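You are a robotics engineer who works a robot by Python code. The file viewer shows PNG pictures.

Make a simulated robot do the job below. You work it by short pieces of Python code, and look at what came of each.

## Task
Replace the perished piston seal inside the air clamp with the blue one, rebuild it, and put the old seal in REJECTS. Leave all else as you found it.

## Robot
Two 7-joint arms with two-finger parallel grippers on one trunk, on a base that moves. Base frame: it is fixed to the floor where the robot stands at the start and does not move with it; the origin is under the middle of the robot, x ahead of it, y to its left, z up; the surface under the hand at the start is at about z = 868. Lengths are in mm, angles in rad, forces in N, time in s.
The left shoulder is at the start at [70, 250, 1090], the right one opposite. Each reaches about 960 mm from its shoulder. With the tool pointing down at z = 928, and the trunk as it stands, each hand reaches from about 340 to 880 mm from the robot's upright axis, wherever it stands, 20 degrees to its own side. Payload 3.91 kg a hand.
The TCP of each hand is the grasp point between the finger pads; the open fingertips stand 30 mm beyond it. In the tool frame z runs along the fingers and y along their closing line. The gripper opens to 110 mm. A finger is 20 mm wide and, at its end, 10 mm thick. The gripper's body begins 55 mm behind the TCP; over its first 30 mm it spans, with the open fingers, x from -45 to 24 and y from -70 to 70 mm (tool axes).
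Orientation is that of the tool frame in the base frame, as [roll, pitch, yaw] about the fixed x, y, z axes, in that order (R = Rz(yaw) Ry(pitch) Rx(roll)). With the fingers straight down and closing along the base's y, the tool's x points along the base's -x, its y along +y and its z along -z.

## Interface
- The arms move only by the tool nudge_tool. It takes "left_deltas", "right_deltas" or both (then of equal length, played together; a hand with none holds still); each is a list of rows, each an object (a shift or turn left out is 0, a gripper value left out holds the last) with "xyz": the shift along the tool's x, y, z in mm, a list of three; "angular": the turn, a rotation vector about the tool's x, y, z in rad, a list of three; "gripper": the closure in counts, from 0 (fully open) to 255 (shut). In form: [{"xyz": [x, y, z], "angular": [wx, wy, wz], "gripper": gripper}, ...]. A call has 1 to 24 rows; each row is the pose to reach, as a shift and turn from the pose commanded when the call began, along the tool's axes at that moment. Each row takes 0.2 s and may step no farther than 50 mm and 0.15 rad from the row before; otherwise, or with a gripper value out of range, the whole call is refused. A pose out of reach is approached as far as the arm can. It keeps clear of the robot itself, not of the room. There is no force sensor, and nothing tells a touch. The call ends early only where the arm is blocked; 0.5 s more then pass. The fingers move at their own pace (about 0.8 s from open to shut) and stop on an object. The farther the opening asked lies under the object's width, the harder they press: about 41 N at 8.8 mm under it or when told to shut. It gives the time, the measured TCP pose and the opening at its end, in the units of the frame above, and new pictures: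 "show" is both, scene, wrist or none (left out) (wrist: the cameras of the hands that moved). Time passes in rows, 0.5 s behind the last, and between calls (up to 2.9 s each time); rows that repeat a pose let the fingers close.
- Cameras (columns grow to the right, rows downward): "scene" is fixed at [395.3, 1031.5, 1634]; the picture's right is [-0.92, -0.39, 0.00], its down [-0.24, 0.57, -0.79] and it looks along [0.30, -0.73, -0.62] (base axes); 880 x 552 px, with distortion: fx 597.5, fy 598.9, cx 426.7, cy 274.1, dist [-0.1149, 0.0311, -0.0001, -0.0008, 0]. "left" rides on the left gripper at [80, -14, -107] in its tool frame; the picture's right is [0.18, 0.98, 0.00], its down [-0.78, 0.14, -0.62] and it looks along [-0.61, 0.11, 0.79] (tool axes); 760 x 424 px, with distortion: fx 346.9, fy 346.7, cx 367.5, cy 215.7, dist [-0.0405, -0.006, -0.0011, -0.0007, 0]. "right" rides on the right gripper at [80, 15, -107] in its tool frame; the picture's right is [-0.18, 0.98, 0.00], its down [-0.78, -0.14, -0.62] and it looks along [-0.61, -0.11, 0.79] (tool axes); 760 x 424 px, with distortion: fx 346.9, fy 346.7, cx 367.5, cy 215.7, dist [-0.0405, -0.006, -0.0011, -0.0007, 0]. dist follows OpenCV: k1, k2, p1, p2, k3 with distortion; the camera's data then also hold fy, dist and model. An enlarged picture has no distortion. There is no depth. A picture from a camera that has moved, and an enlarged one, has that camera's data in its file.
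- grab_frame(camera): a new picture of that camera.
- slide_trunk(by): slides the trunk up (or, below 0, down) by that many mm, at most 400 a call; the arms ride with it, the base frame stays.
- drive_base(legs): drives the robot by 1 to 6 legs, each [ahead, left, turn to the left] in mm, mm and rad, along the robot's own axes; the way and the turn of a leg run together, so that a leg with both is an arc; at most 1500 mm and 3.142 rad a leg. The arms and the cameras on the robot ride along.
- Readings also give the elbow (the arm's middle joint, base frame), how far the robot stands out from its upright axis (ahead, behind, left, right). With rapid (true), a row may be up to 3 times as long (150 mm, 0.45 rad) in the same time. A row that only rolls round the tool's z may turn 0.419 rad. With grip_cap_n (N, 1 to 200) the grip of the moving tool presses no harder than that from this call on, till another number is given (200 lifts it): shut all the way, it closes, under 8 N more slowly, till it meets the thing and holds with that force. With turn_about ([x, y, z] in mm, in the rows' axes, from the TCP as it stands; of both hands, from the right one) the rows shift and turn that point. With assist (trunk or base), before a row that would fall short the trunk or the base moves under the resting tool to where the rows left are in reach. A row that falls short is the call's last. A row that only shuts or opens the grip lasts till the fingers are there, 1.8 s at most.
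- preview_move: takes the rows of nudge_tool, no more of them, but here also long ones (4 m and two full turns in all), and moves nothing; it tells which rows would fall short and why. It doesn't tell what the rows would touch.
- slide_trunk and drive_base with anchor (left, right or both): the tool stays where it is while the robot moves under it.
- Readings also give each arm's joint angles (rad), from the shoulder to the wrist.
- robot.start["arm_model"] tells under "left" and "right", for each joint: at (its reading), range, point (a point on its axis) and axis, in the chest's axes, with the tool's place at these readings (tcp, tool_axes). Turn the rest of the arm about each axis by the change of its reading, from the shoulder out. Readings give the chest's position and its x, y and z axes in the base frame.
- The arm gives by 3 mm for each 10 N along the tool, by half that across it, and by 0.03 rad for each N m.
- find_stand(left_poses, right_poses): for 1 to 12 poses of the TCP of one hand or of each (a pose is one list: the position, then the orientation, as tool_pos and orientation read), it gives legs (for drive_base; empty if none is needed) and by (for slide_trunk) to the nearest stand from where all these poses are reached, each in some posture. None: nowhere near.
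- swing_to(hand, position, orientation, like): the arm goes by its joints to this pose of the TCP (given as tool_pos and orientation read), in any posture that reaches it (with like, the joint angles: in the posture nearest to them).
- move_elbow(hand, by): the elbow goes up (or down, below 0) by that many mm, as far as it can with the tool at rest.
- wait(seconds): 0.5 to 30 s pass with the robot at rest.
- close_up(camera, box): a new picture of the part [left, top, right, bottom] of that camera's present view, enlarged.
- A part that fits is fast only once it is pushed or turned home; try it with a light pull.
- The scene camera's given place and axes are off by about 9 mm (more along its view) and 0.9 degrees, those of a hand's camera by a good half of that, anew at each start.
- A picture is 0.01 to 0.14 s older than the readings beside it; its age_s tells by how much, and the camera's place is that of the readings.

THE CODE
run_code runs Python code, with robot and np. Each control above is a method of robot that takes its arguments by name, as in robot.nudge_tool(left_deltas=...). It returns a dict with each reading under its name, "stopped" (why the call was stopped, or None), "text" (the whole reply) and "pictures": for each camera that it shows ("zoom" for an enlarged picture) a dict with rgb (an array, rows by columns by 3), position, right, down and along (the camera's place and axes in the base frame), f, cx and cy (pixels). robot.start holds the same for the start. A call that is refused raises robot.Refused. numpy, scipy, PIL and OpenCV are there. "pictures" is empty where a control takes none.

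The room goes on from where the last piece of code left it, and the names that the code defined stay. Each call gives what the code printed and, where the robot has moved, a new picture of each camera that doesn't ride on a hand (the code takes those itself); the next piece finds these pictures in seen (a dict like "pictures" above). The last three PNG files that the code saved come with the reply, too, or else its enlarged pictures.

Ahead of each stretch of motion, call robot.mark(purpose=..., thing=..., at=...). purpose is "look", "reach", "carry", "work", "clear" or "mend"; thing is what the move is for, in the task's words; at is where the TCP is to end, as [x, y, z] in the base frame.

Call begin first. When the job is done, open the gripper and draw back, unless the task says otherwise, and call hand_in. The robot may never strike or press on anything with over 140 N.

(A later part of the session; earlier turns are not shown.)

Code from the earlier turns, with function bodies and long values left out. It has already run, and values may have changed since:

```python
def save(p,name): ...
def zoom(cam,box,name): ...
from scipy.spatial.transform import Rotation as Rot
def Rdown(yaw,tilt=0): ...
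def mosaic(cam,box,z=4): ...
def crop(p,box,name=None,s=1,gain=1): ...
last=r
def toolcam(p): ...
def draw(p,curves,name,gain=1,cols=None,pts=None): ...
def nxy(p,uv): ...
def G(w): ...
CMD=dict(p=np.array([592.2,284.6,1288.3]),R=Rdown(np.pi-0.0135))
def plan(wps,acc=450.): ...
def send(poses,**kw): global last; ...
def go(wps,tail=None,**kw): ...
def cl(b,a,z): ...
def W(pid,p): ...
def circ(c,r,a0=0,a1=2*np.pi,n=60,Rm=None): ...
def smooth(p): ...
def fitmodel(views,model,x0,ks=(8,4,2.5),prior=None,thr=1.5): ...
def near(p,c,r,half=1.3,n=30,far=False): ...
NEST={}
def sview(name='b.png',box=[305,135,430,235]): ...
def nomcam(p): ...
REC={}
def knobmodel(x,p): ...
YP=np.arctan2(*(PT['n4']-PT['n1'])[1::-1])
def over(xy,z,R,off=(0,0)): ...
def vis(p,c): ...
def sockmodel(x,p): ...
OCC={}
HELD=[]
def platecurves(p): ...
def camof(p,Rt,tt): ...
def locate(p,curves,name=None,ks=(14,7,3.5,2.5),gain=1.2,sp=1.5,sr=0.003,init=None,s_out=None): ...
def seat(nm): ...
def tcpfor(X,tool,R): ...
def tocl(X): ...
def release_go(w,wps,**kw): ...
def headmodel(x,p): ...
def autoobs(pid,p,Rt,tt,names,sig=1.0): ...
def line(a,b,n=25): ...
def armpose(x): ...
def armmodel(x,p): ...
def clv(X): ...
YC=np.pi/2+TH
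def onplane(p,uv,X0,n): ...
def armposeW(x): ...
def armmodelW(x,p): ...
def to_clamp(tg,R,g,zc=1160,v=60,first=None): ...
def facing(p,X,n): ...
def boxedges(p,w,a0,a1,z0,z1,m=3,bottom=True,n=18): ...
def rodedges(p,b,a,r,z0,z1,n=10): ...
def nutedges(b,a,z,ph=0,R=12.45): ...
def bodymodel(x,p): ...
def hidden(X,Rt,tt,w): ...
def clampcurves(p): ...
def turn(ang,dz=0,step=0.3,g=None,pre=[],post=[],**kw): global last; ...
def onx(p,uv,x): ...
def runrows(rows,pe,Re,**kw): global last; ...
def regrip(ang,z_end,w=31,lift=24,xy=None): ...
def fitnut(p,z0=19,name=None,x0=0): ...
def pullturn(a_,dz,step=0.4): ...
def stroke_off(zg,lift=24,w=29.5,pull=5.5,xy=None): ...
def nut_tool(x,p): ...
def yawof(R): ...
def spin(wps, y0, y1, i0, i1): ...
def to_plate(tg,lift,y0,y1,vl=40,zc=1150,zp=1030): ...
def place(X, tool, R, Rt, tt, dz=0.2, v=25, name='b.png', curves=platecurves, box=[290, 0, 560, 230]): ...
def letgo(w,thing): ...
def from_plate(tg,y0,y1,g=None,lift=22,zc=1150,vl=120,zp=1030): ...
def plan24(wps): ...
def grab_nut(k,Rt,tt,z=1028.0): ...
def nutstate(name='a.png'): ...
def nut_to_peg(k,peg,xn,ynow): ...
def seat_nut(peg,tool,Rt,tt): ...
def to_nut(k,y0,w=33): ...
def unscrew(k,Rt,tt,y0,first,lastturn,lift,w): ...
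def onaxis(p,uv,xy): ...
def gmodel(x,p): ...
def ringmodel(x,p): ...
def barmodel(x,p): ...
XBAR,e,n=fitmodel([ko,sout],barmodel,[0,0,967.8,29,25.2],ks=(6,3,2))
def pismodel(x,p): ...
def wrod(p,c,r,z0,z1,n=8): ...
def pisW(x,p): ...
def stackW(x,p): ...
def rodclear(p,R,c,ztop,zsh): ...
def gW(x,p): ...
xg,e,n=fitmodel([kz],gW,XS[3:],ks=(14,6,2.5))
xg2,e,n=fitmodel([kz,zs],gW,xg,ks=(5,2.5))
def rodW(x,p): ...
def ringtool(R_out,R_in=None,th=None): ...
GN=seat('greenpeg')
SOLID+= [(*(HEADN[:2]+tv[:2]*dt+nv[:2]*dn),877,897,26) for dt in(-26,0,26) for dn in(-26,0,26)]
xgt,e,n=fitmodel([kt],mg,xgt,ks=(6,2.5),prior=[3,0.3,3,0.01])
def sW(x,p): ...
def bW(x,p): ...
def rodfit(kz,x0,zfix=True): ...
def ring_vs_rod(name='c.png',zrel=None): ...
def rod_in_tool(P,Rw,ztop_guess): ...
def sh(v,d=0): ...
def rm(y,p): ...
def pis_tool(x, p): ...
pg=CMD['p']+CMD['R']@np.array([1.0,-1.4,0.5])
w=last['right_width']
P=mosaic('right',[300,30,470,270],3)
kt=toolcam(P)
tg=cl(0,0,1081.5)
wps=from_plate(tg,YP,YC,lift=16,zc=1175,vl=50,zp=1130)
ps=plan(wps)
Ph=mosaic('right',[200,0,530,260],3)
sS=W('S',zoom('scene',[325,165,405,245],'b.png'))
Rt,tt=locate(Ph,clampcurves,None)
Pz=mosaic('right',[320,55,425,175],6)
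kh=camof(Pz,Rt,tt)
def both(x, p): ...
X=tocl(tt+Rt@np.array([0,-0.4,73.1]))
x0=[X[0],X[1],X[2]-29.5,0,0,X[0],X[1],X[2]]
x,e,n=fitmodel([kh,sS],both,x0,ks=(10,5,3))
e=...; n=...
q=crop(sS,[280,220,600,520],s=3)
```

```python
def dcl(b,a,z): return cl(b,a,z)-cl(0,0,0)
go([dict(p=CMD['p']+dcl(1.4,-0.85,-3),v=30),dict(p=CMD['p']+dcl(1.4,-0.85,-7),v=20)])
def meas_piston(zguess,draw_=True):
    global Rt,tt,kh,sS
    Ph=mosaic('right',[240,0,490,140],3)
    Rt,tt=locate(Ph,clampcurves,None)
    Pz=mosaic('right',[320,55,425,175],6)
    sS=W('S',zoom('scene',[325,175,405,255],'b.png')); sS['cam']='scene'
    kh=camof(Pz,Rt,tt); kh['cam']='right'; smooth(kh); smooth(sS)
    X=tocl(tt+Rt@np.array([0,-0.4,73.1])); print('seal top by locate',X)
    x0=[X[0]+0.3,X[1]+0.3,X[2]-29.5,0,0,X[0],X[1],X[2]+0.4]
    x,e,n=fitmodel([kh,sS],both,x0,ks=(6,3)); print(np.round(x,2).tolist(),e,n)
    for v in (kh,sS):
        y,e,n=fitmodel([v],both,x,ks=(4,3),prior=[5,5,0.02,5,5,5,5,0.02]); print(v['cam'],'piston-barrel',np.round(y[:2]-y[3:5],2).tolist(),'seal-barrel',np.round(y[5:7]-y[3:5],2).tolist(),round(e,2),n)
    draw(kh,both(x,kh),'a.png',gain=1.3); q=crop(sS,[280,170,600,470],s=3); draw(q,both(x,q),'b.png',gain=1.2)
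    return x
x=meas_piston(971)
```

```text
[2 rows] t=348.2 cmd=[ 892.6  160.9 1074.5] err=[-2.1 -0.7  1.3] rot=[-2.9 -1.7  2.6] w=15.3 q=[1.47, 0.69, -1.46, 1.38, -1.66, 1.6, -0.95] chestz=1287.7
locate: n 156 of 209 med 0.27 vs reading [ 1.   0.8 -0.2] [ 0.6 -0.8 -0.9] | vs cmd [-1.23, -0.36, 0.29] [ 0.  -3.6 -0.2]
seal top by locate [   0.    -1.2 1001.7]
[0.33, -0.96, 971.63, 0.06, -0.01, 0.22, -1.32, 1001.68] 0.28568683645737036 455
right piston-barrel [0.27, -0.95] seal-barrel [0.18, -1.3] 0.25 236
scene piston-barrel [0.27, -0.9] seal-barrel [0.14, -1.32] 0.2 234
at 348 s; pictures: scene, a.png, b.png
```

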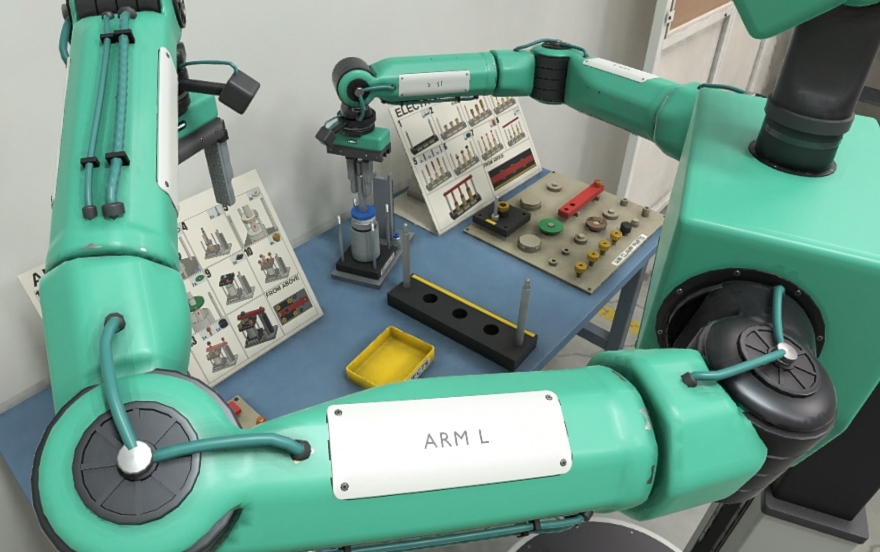

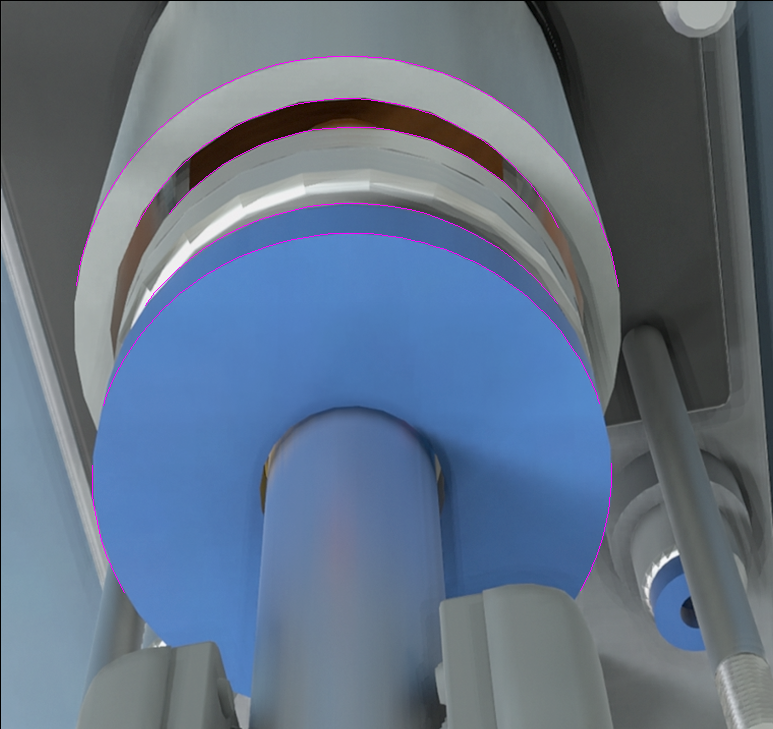

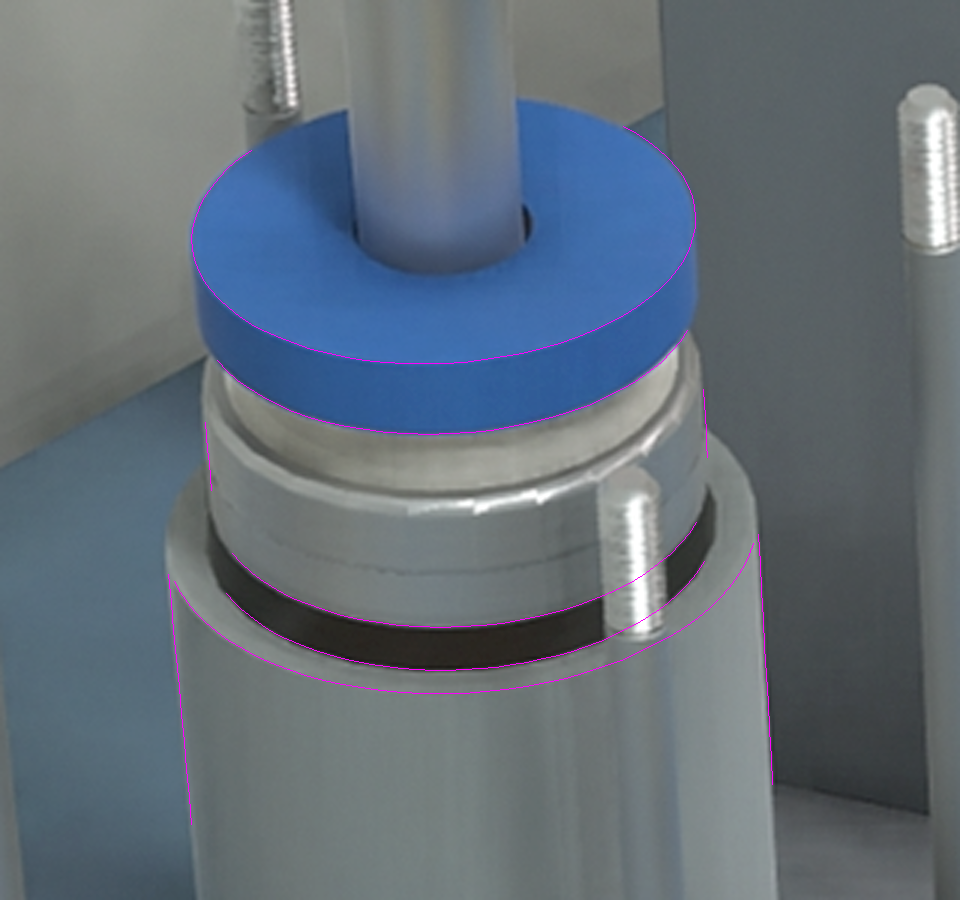

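```python
send([(CMD['p']+dcl(-0.15,0.75,-2.2),CMD['R'],None)])
x=meas_piston(969)
```

```text
[1 rows] t=348.7 cmd=[ 892.4  161.7 1072.3] err=[-1.7 -0.4 -1.4] rot=[-3.   0.4  2.6] w=15.3 q=[1.46, 0.69, -1.46, 1.38, -1.66, 1.6, -0.95] chestz=1287.7
locate: n 158 of 211 med 0.28 vs reading [1.1 1.  0.8] [ 1.  -1.3 -1.7] | vs cmd [-1.0, 0.55, -0.46] [-0.7 -3.4 -0.1]
seal top by locate [  0.1   0.4 998.7]
[0.41, 0.7, 969.03, 0.06, 0.06, 0.32, 0.38, 999.07] 0.2591598574714605 449
right piston-barrel [0.37, 0.64] seal-barrel [0.28, 0.32] 0.29 237
scene piston-barrel [0.22, 0.61] seal-barrel [0.1, 0.23] 0.21 230
at 349 s; pictures: scene, a.png, b.png
```

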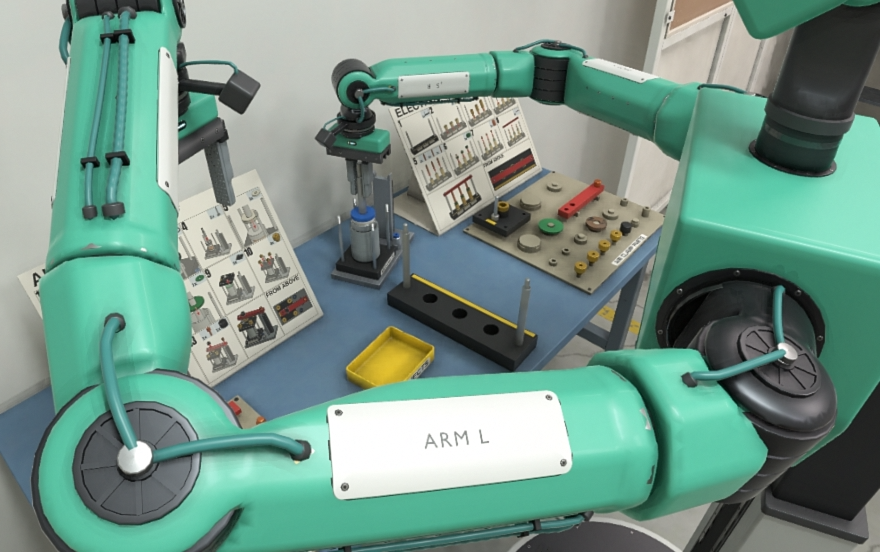

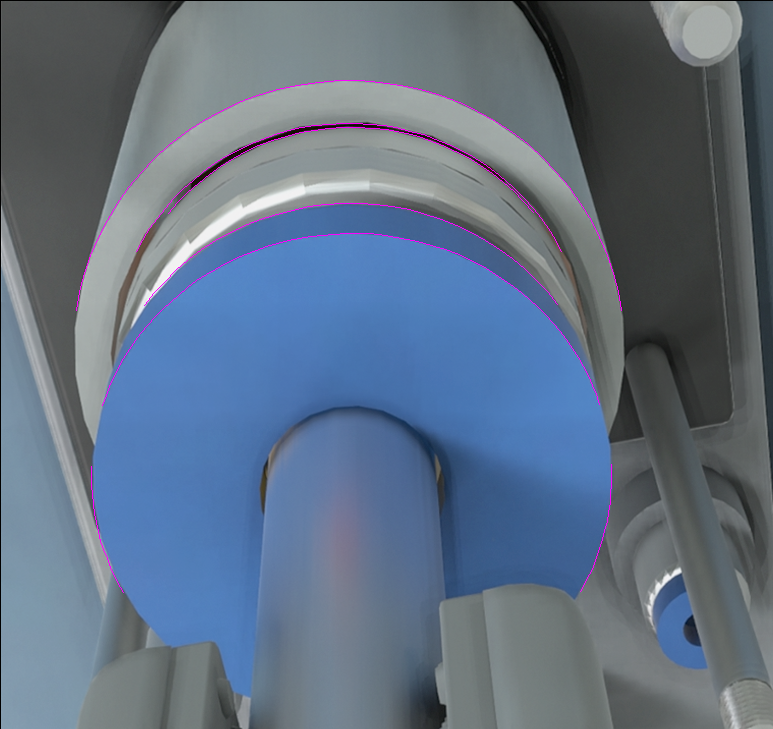

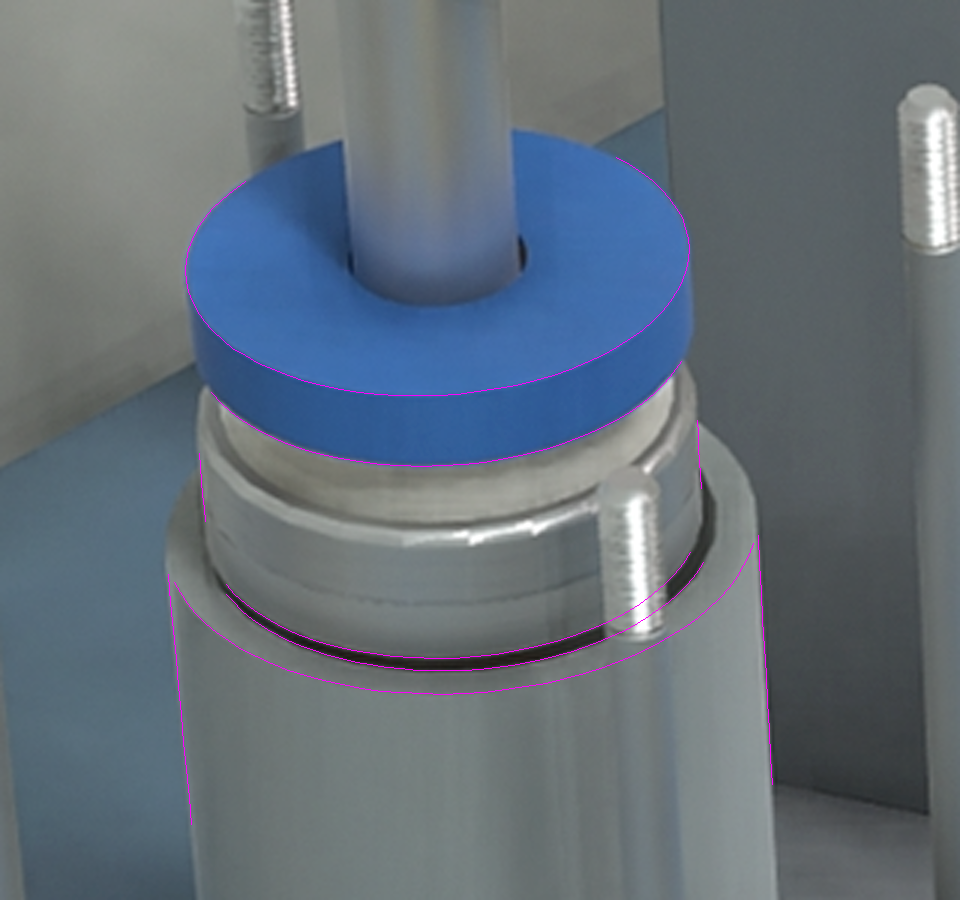

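```python
p0=CMD['p'].copy()
send([(p0+dcl(-0.2,-0.2,-1.2),CMD['R'],None),(p0+dcl(-0.2,-0.2,-3.2),CMD['R'],None),(p0+dcl(-0.2,-0.2,-6),CMD['R'],None)])
Pz=mosaic('right',[320,55,425,175],6); save(Pz,'a.png')
sS=W('S',zoom('scene',[325,175,405,255],'b.png')); sS['cam']='scene'; smooth(sS)
kh=camof(Pz,Rt,tt+CMD['p']-p0); kh['cam']='right'; smooth(kh)
def sealbar(x,p):
    sc=p['cam']=='scene'; br=cl(x[0],x[1],x[5] if not sc else 967.75); se=cl(x[2],x[3],x[4])
    C=[near(p,br,29,1.35,n=40),near(p,se,24.3,2.3 if sc else 1.2,n=60),near(p,se-[0,0,8],24.3,1.2 if sc else 0.9)]
    if sc: C+=rodedges(p,x[0],x[1],29,935,965,10)
    else:
        d=np.array(p['position'])-se; a=np.arctan2(d[1],d[0]); C+=[circ(se,24.3,a+1.45,a+2.0,15),circ(se,24.3,a-2.0,a-1.45,15)]
    return C
y,e,n=fitmodel([sS],sealbar,[0.3,0,0.3,0,993.5,967.75],ks=(14,7,3),prior=[2,2,1,0.5,5,1]); print(np.round(y,2).tolist(),e,n)
q=crop(sS,[280,200,600,500],s=3); draw(q,sealbar(y,q),'b.png',gain=1.2)
```

```text
[3 rows] t=349.6 cmd=[ 892.2  161.5 1066.3] err=[-2.7  0.3 -1. ] rot=[-3.   0.4  2.6] w=15.3 q=[1.46, 0.69, -1.46, 1.38, -1.67, 1.59, -0.95] chestz=1287.7
[2.03, -3.45, 0.04, -0.13, 993.61, 967.75] 0.23800631918984266 150
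at 350 s; pictures: scene, a.png, b.png
```

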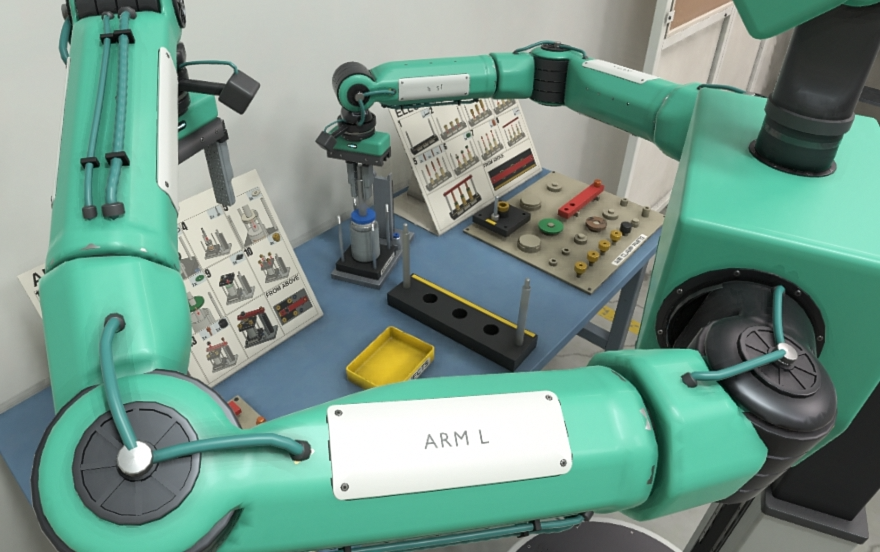

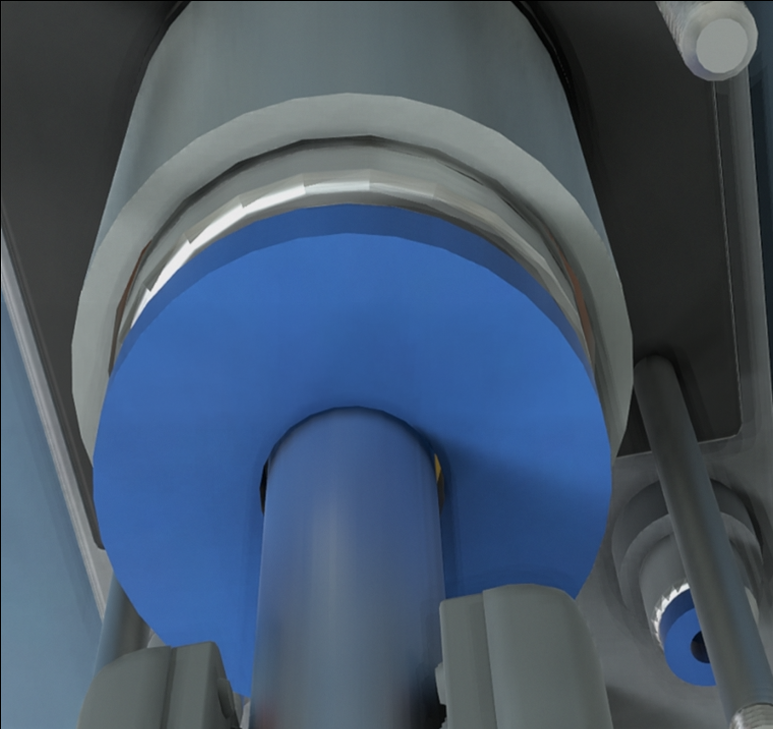

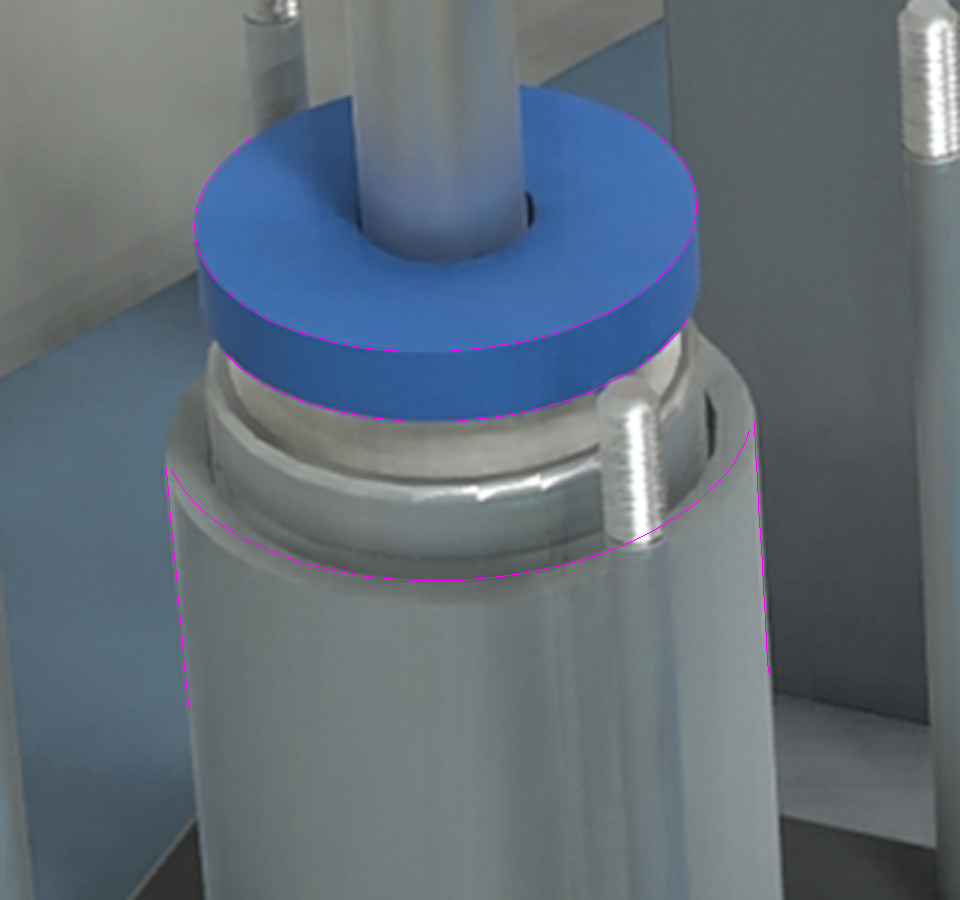

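```python
p0=CMD['p'].copy()
go([dict(p=p0+dcl(0,0.1,-14),v=40),dict(p=p0+dcl(0,0.1,-22),v=25),dict(p=p0+dcl(0,0.1,-36),v=40)])
Ph=mosaic('right',[240,0,490,200],3); save(Ph,'a.png')
Rt,tt=locate(Ph,clampcurves,None); print(tocl(tt),tocl(tt+Rt@np.array([0,0,103])))
sS=W('S',zoom('scene',[325,185,405,265],'b.png'))
kt=toolcam(Ph); smooth(kt)
def sealtool(x,p):
    d=np.array(p['position'])-x[:3]; a=np.arctan2(d[1],d[0]); return [circ(x[:3],24.3,a+1.45,a+2.0,15),circ(x[:3],24.3,a-2.0,a-1.45,15),circ(x[:3],8.6,a-1.5,a+1.5,20)]
print(fitmodel([kt],sealtool,[0,-0.3,73],ks=(6,3)))
```

```text
[6 rows] t=351.2 cmd=[ 892.2  161.6 1030.3] err=[-1.2 -1.5  0.5] rot=[-2.9 -1.7  2.6] w=15.3 q=[1.41, 0.68, -1.47, 1.36, -1.7, 1.54, -0.96] chestz=1287.7
locate: n 169 of 193 med 0.27 vs reading [0.9 0.8 0.1] [ 1.8 -0.2 -1.5] | vs cmd [-0.53, -0.37, 1.06] [-0.2 -4.1 -1. ]
[   0.5   -0.5 1031.4] [  0.9  -0.6 928.4]
(array([ 1.3,  0.2, 70.3]), 0.5765776224400598, 46)
at 351 s; pictures: scene, a.png, b.png
```

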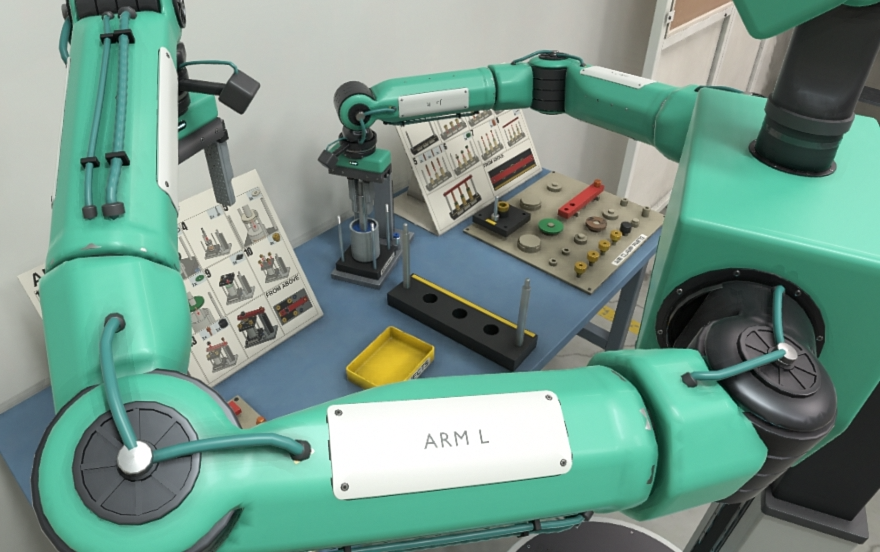

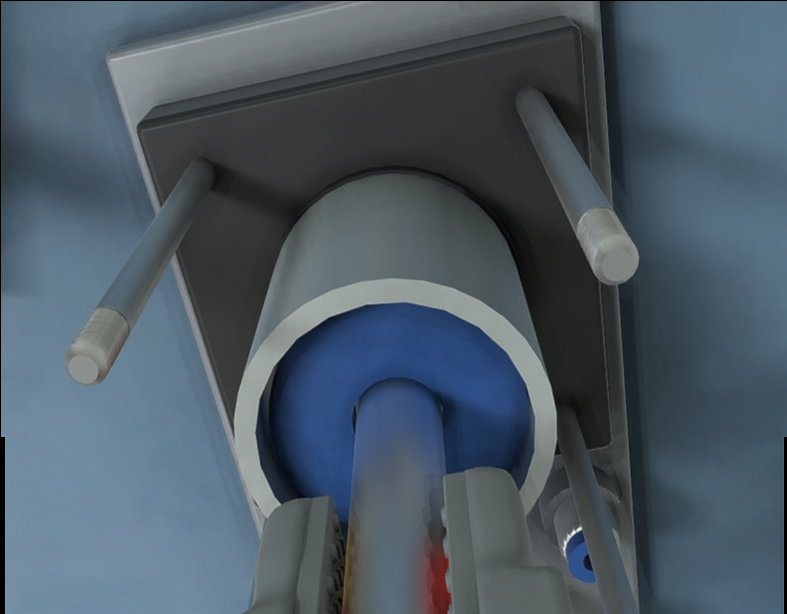

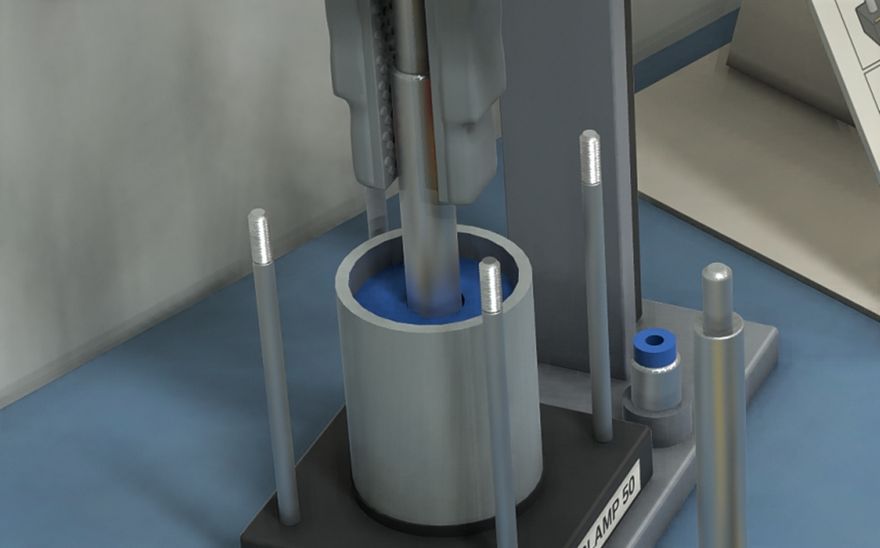

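```python
p0=CMD['p'].copy()
robot.mark(purpose='work',thing='piston with the blue seal',at=(p0+[0,0,-16]).tolist())
go([dict(p=p0+dcl(-0.5,0.1,-6),v=30),dict(p=p0+dcl(-0.5,0.1,-16.3),v=20)])
Ph=mosaic('right',[240,0,490,270],3); save(Ph,'a.png')
Rt,tt=locate(Ph,clampcurves,None); print(tocl(tt),tocl(tt+Rt@np.array([0,0,103])))
sS=W('S',zoom('scene',[325,185,405,265],'b.png')); sS['cam']='scene'; smooth(sS)
kh=camof(Ph,Rt,tt); smooth(kh)
def shoulder(x,p): return [near(p,cl(x[0],x[1],x[2]),8,1.0,n=20)]
print('shoulder', fitmodel([kh],shoulder,[0,0,1026],ks=(8,4,2.5),prior=[0.3,0.3,5]))
draw(kh,[circ(cl(0,0,1026.5),8),circ(cl(0,0,944),8.6),circ(cl(0,0,967.75),29)],'a.png',gain=1.2)
draw(sS,[circ(cl(0,0,1026.5),8),circ(cl(0,0,944),24.3),circ(cl(0,0,967.75),29)],'b.png',gain=1.2)
```

```text
[4 rows] t=352.2 cmd=[ 891.7  161.7 1014. ] err=[-2.5 -0.9  2.4] rot=[-4.9 -1.8  2.6] w=15.3 q=[1.39, 0.68, -1.48, 1.36, -1.71, 1.52, -0.96] chestz=1287.8
locate: n 176 of 193 med 0.31 vs reading [1.1 0.5 0.1] [ 2.1 -0.3 -2.1] | vs cmd [-1.48, -0.34, 2.99] [-1.9 -4.8 -0.7]
[  -0.9   -0.4 1017. ] [ -0.5  -0.6 914. ]
shoulder (array([   0.3,   -0.1, 1026.2]), 0.7493188603019694, 20)
at 352 s; pictures: scene, a.png, b.png
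```

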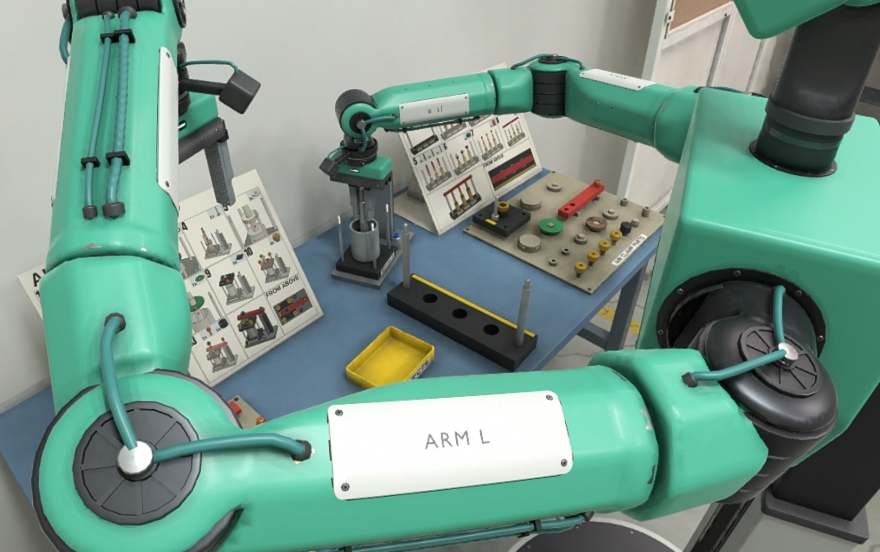

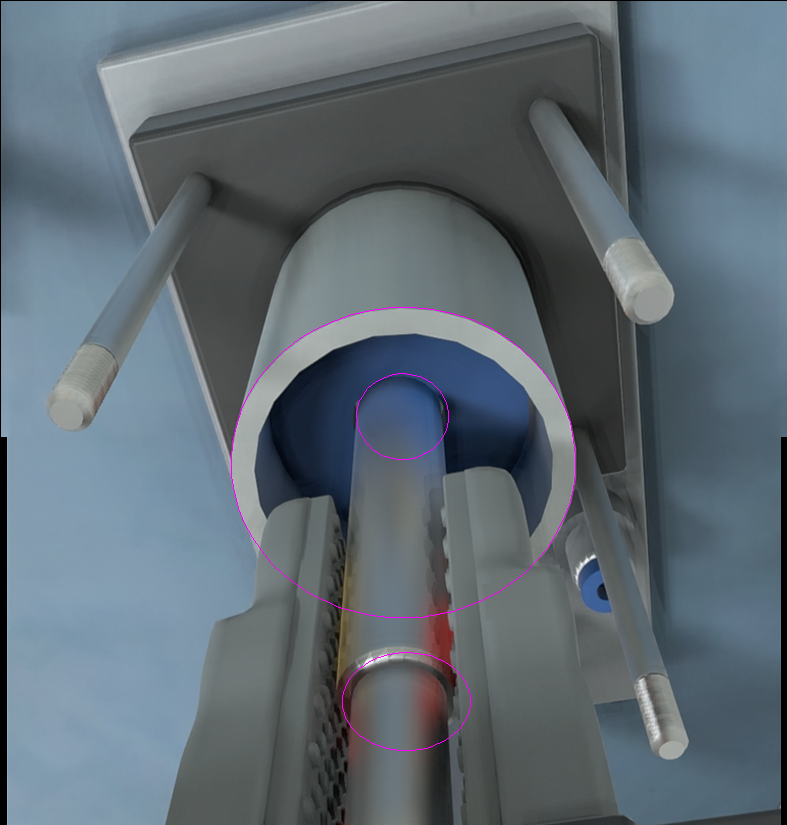

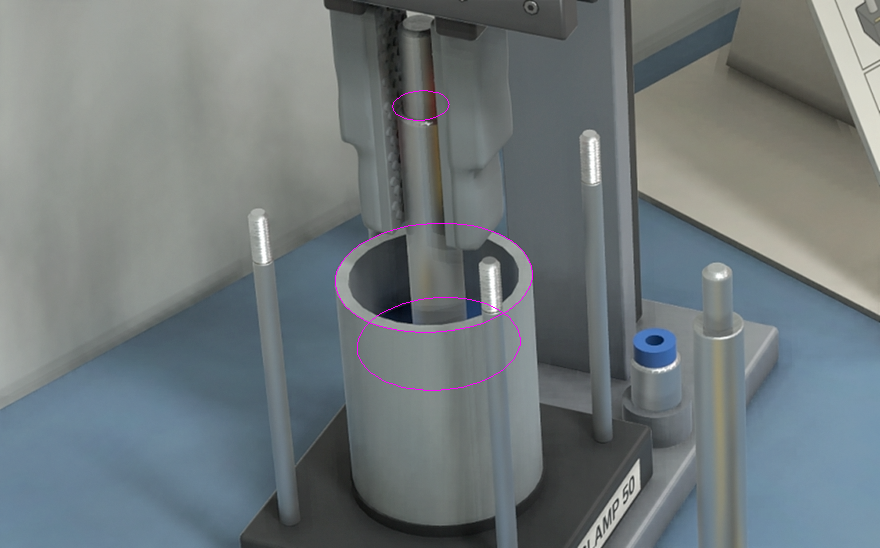

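```python
print({k:np.round(v,1).tolist() for k,v in NEST.items()})
print(SOLID); print(OCC)
sP=W('S',zoom('scene',[490,185,620,265],'a.png'))
print(xg, xg2, xgt)
```

```text
{'knobpeg': [399.7, -173.4, 882.2, 5.4, 877.2, 8.0, 867.3], 'bushpeg': [382.8, -221.4, 882.3, 7.6, 877.3, 10.1, 867.3], 'n4': [468.2, 24.3, 882.5, 2.3, 877.5, 4.8, 867.6], 'greenpeg': [564.1, -120.3, 882.8, 7.6, 877.8, 23.8, 867.8], 'n1': [417.1, -123.3, 882.7, 2.5, 877.7, 5.0, 867.8], 'n2': [434.0, -74.0, 882.6, 2.3, 877.6, 4.9, 867.7], 'n3': [451.1, -24.9, 882.5, 2.3, 877.6, 4.9, 867.6], 'whitepeg': [467.7, -169.4, 882.9, 7.7, 877.9, 16.9, 868.0], 'orangepeg': [489.9, -105.2, 882.7, 7.6, 877.7, 14.8, 867.7], 'pistonpeg': [598.1, -312.3, 881.9, 7.5, 878.0, 19.2, 868.0], 'barrelpeg': [634.2, -208.3, 882.9, 24.0, 878.2, 26.6, 868.2], 'oring': [592.0, -40.0, 882.8, 24.0, 877.8, 26.5, 867.8], 'pinsock': [364.1, -275.5, 889.2, 4.7, 8.9, 867.1], 'guidesock': [420.4, -305.7, 882.2, 4.7, 9.0, 867.3], 'fit1': [510.7, -45.6, 876.8, 4.7, 8.9, 867.8], 'fit2': [527.7, 3.5, 876.7, 4.7, 8.9, 867.7]}
[(399.7, -173.4, 877, 896, 13.5), (443.1, -239.4, 877, 886, 25.5), (np.float64(417.11314564853194), np.float64(-123.26596363190565), 877, 898, 13), (np.float64(434.04360626384175), np.float64(-74.01464181336864), 877, 898, 13), (np.float64(451.147487271561), np.float64(-24.867987464636904), 877, 898, 13), (np.float64(468.23818082942324), np.float64(24.25999454785335), 877, 898, 13), (516.3, -255.3, 877, 895, 15), (np.float64(598.1243367437085), np.float64(-312.2926048945009), 877, 912, 29.5), (np.float64(640.1801140619871), np.float64(-110.37100984449683), 877, 897, 26), (np.float64(664.7255619532419), np.float64(-118.94544789125487), 877, 897, 26), (np.float64(689.2710098444968), np.float64(-127.51988593801292), 877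, 897, 26), (np.float64(648.7545521087451), np.float64(-85.82556195324196), 877, 897, 26), (np.float64(673.3), np.float64(-94.4), 877, 897, 26), (np.float64(697.8454478912548), np.float64(-102.97443804675805), 877, 897, 26), (np.float64(657.3289901555031), np.float64(-61.2801140619871), 877, 897, 26), (np.float64(681.874438046758), np.float64(-69.85455210874514), 877, 897, 26), (np.float64(706.4198859380128), np.float64(-78.42899015550319), 877, 897, 26), (np.float64(564.0512715453245), np.float64(-120.349012850453), 877, 882.5, 29.5), (np.float64(467.66691393891136), np.float64(-169.3834502427259), 877, 886, 25)]
{'knobpeg': 1, 'n1': 1, 'n2': 1, 'n3': 1, 'n4': 1, 'pistonpeg': 1, 'greenpeg': 1, 'whitepeg': 1}
[ 597.8 -312.6  911.3] [ 597.7 -312.6  911.3] [ 1.9 -0.1 23.7  0. ]
at 352 s; pictures: a.png
```

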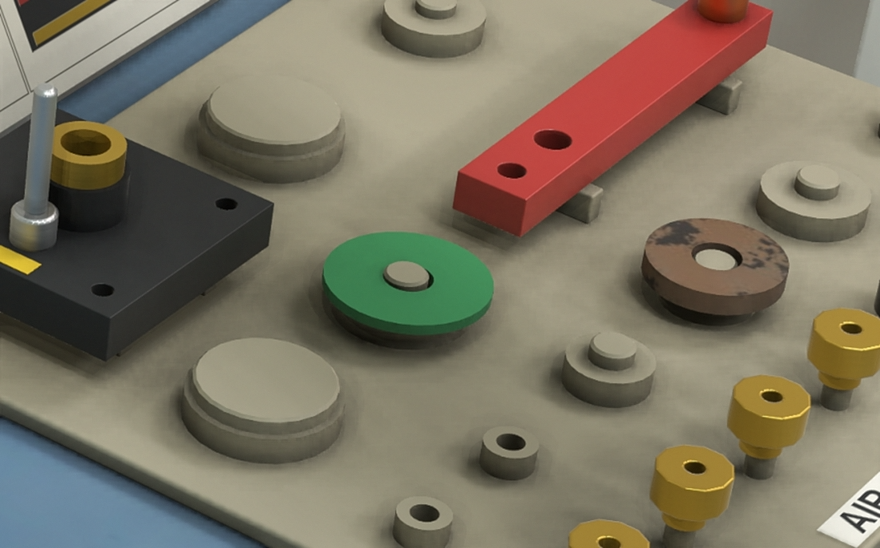

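```python
YG=YP-0.25; RG=Rdown(YG)
robot.mark(purpose='clear',thing='piston with the blue seal',at=cl(0,0,1110).tolist())
send([(CMD['p']+[0,0,2],CMD['R'],G(32))]); HELD[:]=[]
OCC.pop('pistonpeg',None); SOLID[:]=[s for s in SOLID if abs(s[0]-598.12)>0.1]
tg=np.r_[GN[:2],930]
robot.mark(purpose='reach',thing='green gasket',at=np.r_[GN[:2],906.3].tolist())
wps=to_plate(tg,45,YC,YG,vl=150,zc=1125,zp=1010); wps[2]['g']=G(68)
ps=plan(wps); print([np.round(p).tolist() for p,R,g in ps])
go(wps)
P=mosaic('right',[200,0,530,240],3); Rt,tt=locate(P,platecurves,'a.png')
kh=camof(P,Rt,tt); smooth(kh)
x,e,n=fitmodel([kh],lambda x,p:[near(p,x[:3],29,1.3),circ(x[:3],8.6,n=40)],np.r_[GN[:2],881.8],ks=(8,4,2.5),prior=[3,3,0.3]); print('gasket',np.round(x,2).tolist(),e,n,np.round(tt,2).tolist())
XG=x.copy()
zoom('scene',[325,170,405,250],'b.png')
```

```text
[1 rows] t=353.0 cmd=[ 891.7  161.7 1016. ] err=[-2.4 -0.6  0.7] rot=[-5.   0.3  2.6] w=31.9 q=[1.39, 0.68, -1.48, 1.36, -1.71, 1.52, -0.96] chestz=1287.7
[[892.0, 162.0, 1025.0], [892.0, 162.0, 1050.0], [892.0, 162.0, 1083.0], [876.0, 148.0, 1117.0], [842.0, 119.0, 1108.0], [808.0, 90.0, 1096.0], [774.0, 60.0, 1084.0], [740.0, 31.0, 1072.0], [706.0, 2.0, 1060.0], [672.0, -27.0, 1048.0], [638.0, -57.0, 1036.0], [604.0, -86.0, 1024.0], [573.0, -113.0, 1004.0], [564.0, -120.0, 970.0], [564.0, -120.0, 950.0], [564.0, -120.0, 938.0], [564.0, -120.0, 930.0]]
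[17 rows] t=357.2 cmd=[ 564.1 -120.3  930. ] err=[-1.3 -1.9  0.6] rot=[-2.7  4.9  2.3] w=68.3 q=[1.12, 1.66, -1.61, 1.97, -1.74, 1.1, -0.65] chestz=1285.8
locate: n 22 of 22 med 0.13 vs reading [ 0.5  0.3 -0.4] [ 0.1 -0.2 -0.1] | vs cmd [-0.56, -1.65, 0.27] [-2.8  2.3  0.5]
gasket [562.19, -120.38, 880.05] 0.20772863352351278 73 [563.49, -122.0, 930.27]
at 357 s; pictures: scene, a.png, b.png
```

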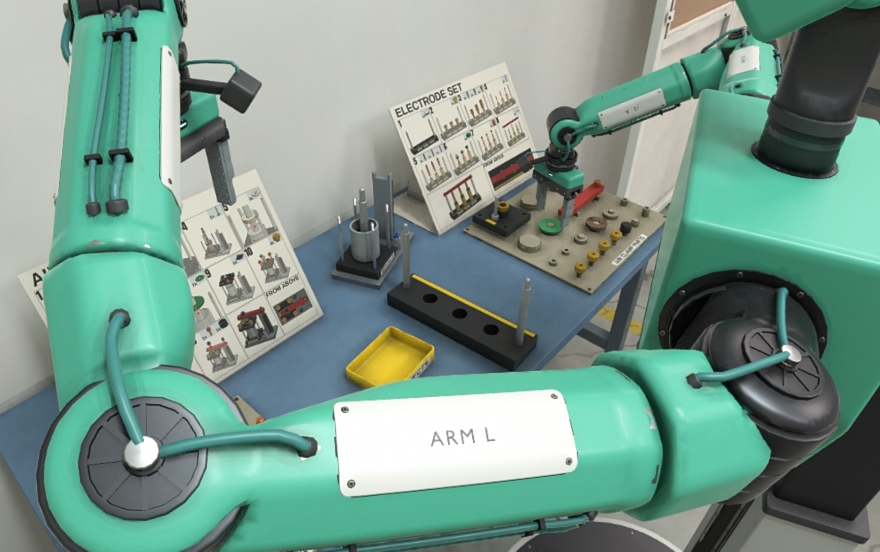

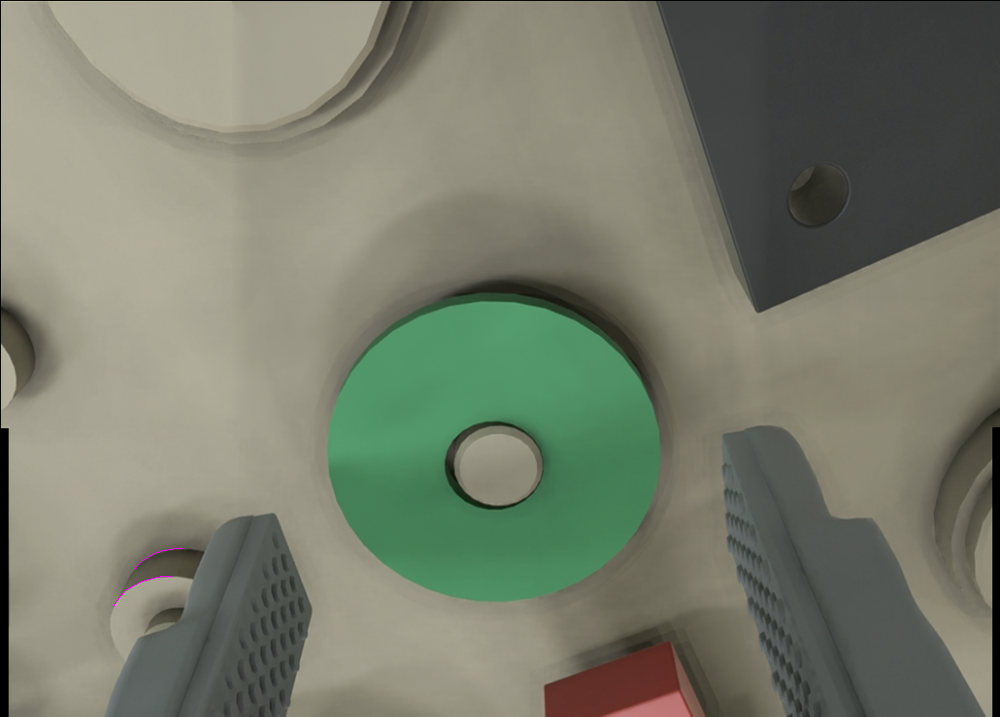

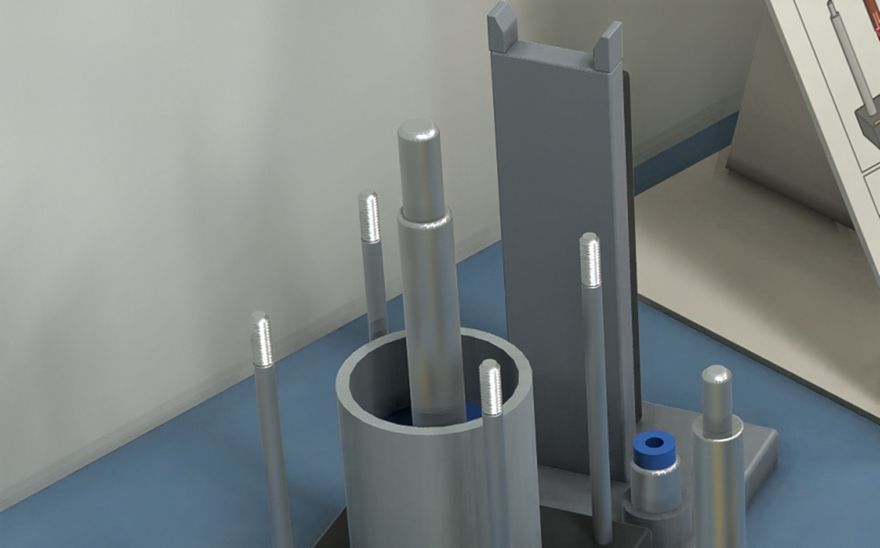

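```python
def gask_tool(x,p):
    Rm=Rot.from_rotvec([0,x[3],0]).as_matrix(); c=x[:3]; d=(np.array(p['position'])-c)@Rm; a=np.arctan2(d[1],d[0])
    return [circ(c,29,a-1.25,a+1.25,40,Rm),circ(c,29,a+np.pi-1.0,a+np.pi+1.0,40,Rm),circ(c,8.6,n=40,Rm=Rm),circ(c+Rm[:,2]*4,29,a-0.8,a+0.8,20,Rm)]
kt=toolcam(P); smooth(kt)
x0=np.r_[(np.r_[XG[:2]+0.4,881.8]-tt)@Rt,0]
x,e,n=fitmodel([kt],gask_tool,x0,ks=(5,3,2),prior=[3,3,3,0.004]); print(np.round(x,2).tolist(),e,n,tt+Rt@x[:3])
draw(kt,gask_tool(x,kt),'a.png')
```

```text
[0.8, -1.95, 50.16, 0.0] 0.18796042572530097 144 [ 562.2 -120.4  880.1]
at 357 s; pictures: a.png
```

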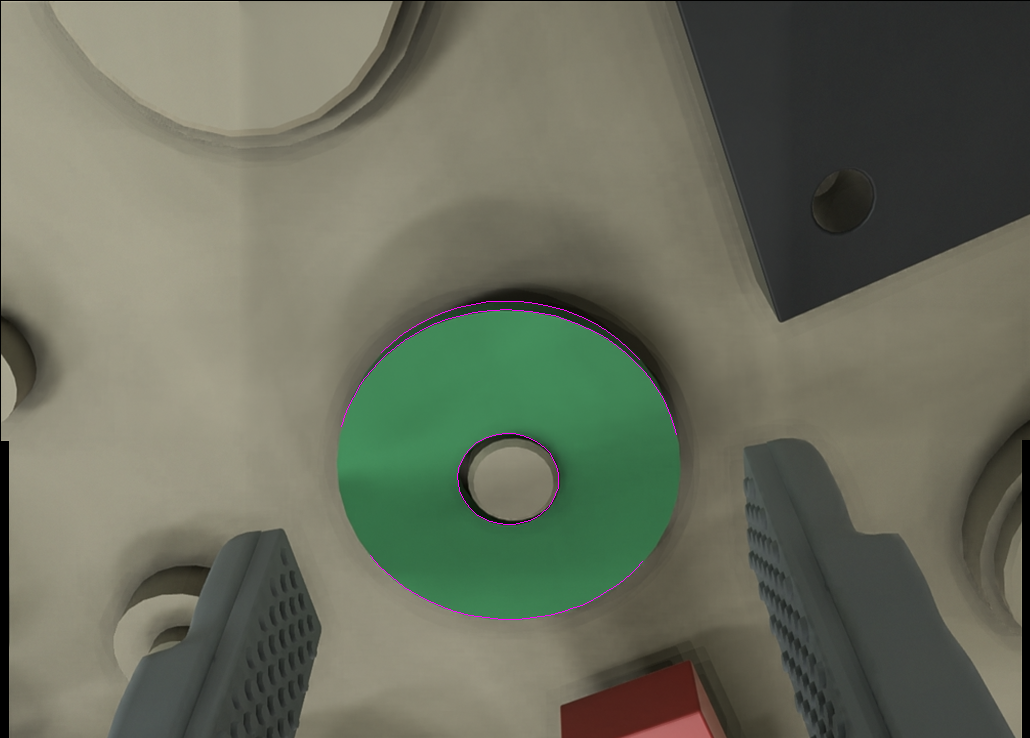

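```python
d=Rt@np.array([1.4,-1.8,0]); d[2]=0
tg=np.r_[CMD['p'][:2]+d[:2],905.5]
go([dict(p=tg+[0,0,12],v=70,r=5),dict(p=tg,v=35,g=G(65))])
P=mosaic('right',[240,60,490,260],3); kt=toolcam(P); smooth(kt)
def gask_tool(x,p,R_=28.83):
    Rm=Rot.from_rotvec([0,x[3],0]).as_matrix(); c=x[:3]; d=(np.array(p['position'])-c)@Rm; a=np.arctan2(d[1],d[0])
    return [circ(c,R_,-1.15,1.15,40,Rm),circ(c,R_,np.pi-0.8,np.pi+0.9,40,Rm),circ(c,8.6,n=40,Rm=Rm),circ(c+Rm[:,2]*4,R_,a-0.8,a+0.8,20,Rm)]
x,e,n=fitmodel([kt],gask_tool,[0,0,24.4,0],ks=(14,7,3,2),prior=[3,3,3,0.004]); print(np.round(x,2).tolist(),e,n)
draw(kt,gask_tool(x,kt),'a.png')
sP=W('S',zoom('scene',[515,200,585,250],'b.png'))
```

```text
[4 rows] t=358.4 cmd=[ 563.3 -118.2  905.5] err=[-2.3 -1.1  0.9] rot=[0.  5.5 2.3] w=65.7 q=[1.08, 1.63, -1.64, 1.95, -1.77, 1.04, -0.63] chestz=1285.8
[-0.44, 0.63, 24.15, 0.0] 0.2093138735121311 143
at 358 s; pictures: scene, a.png, b.png
```

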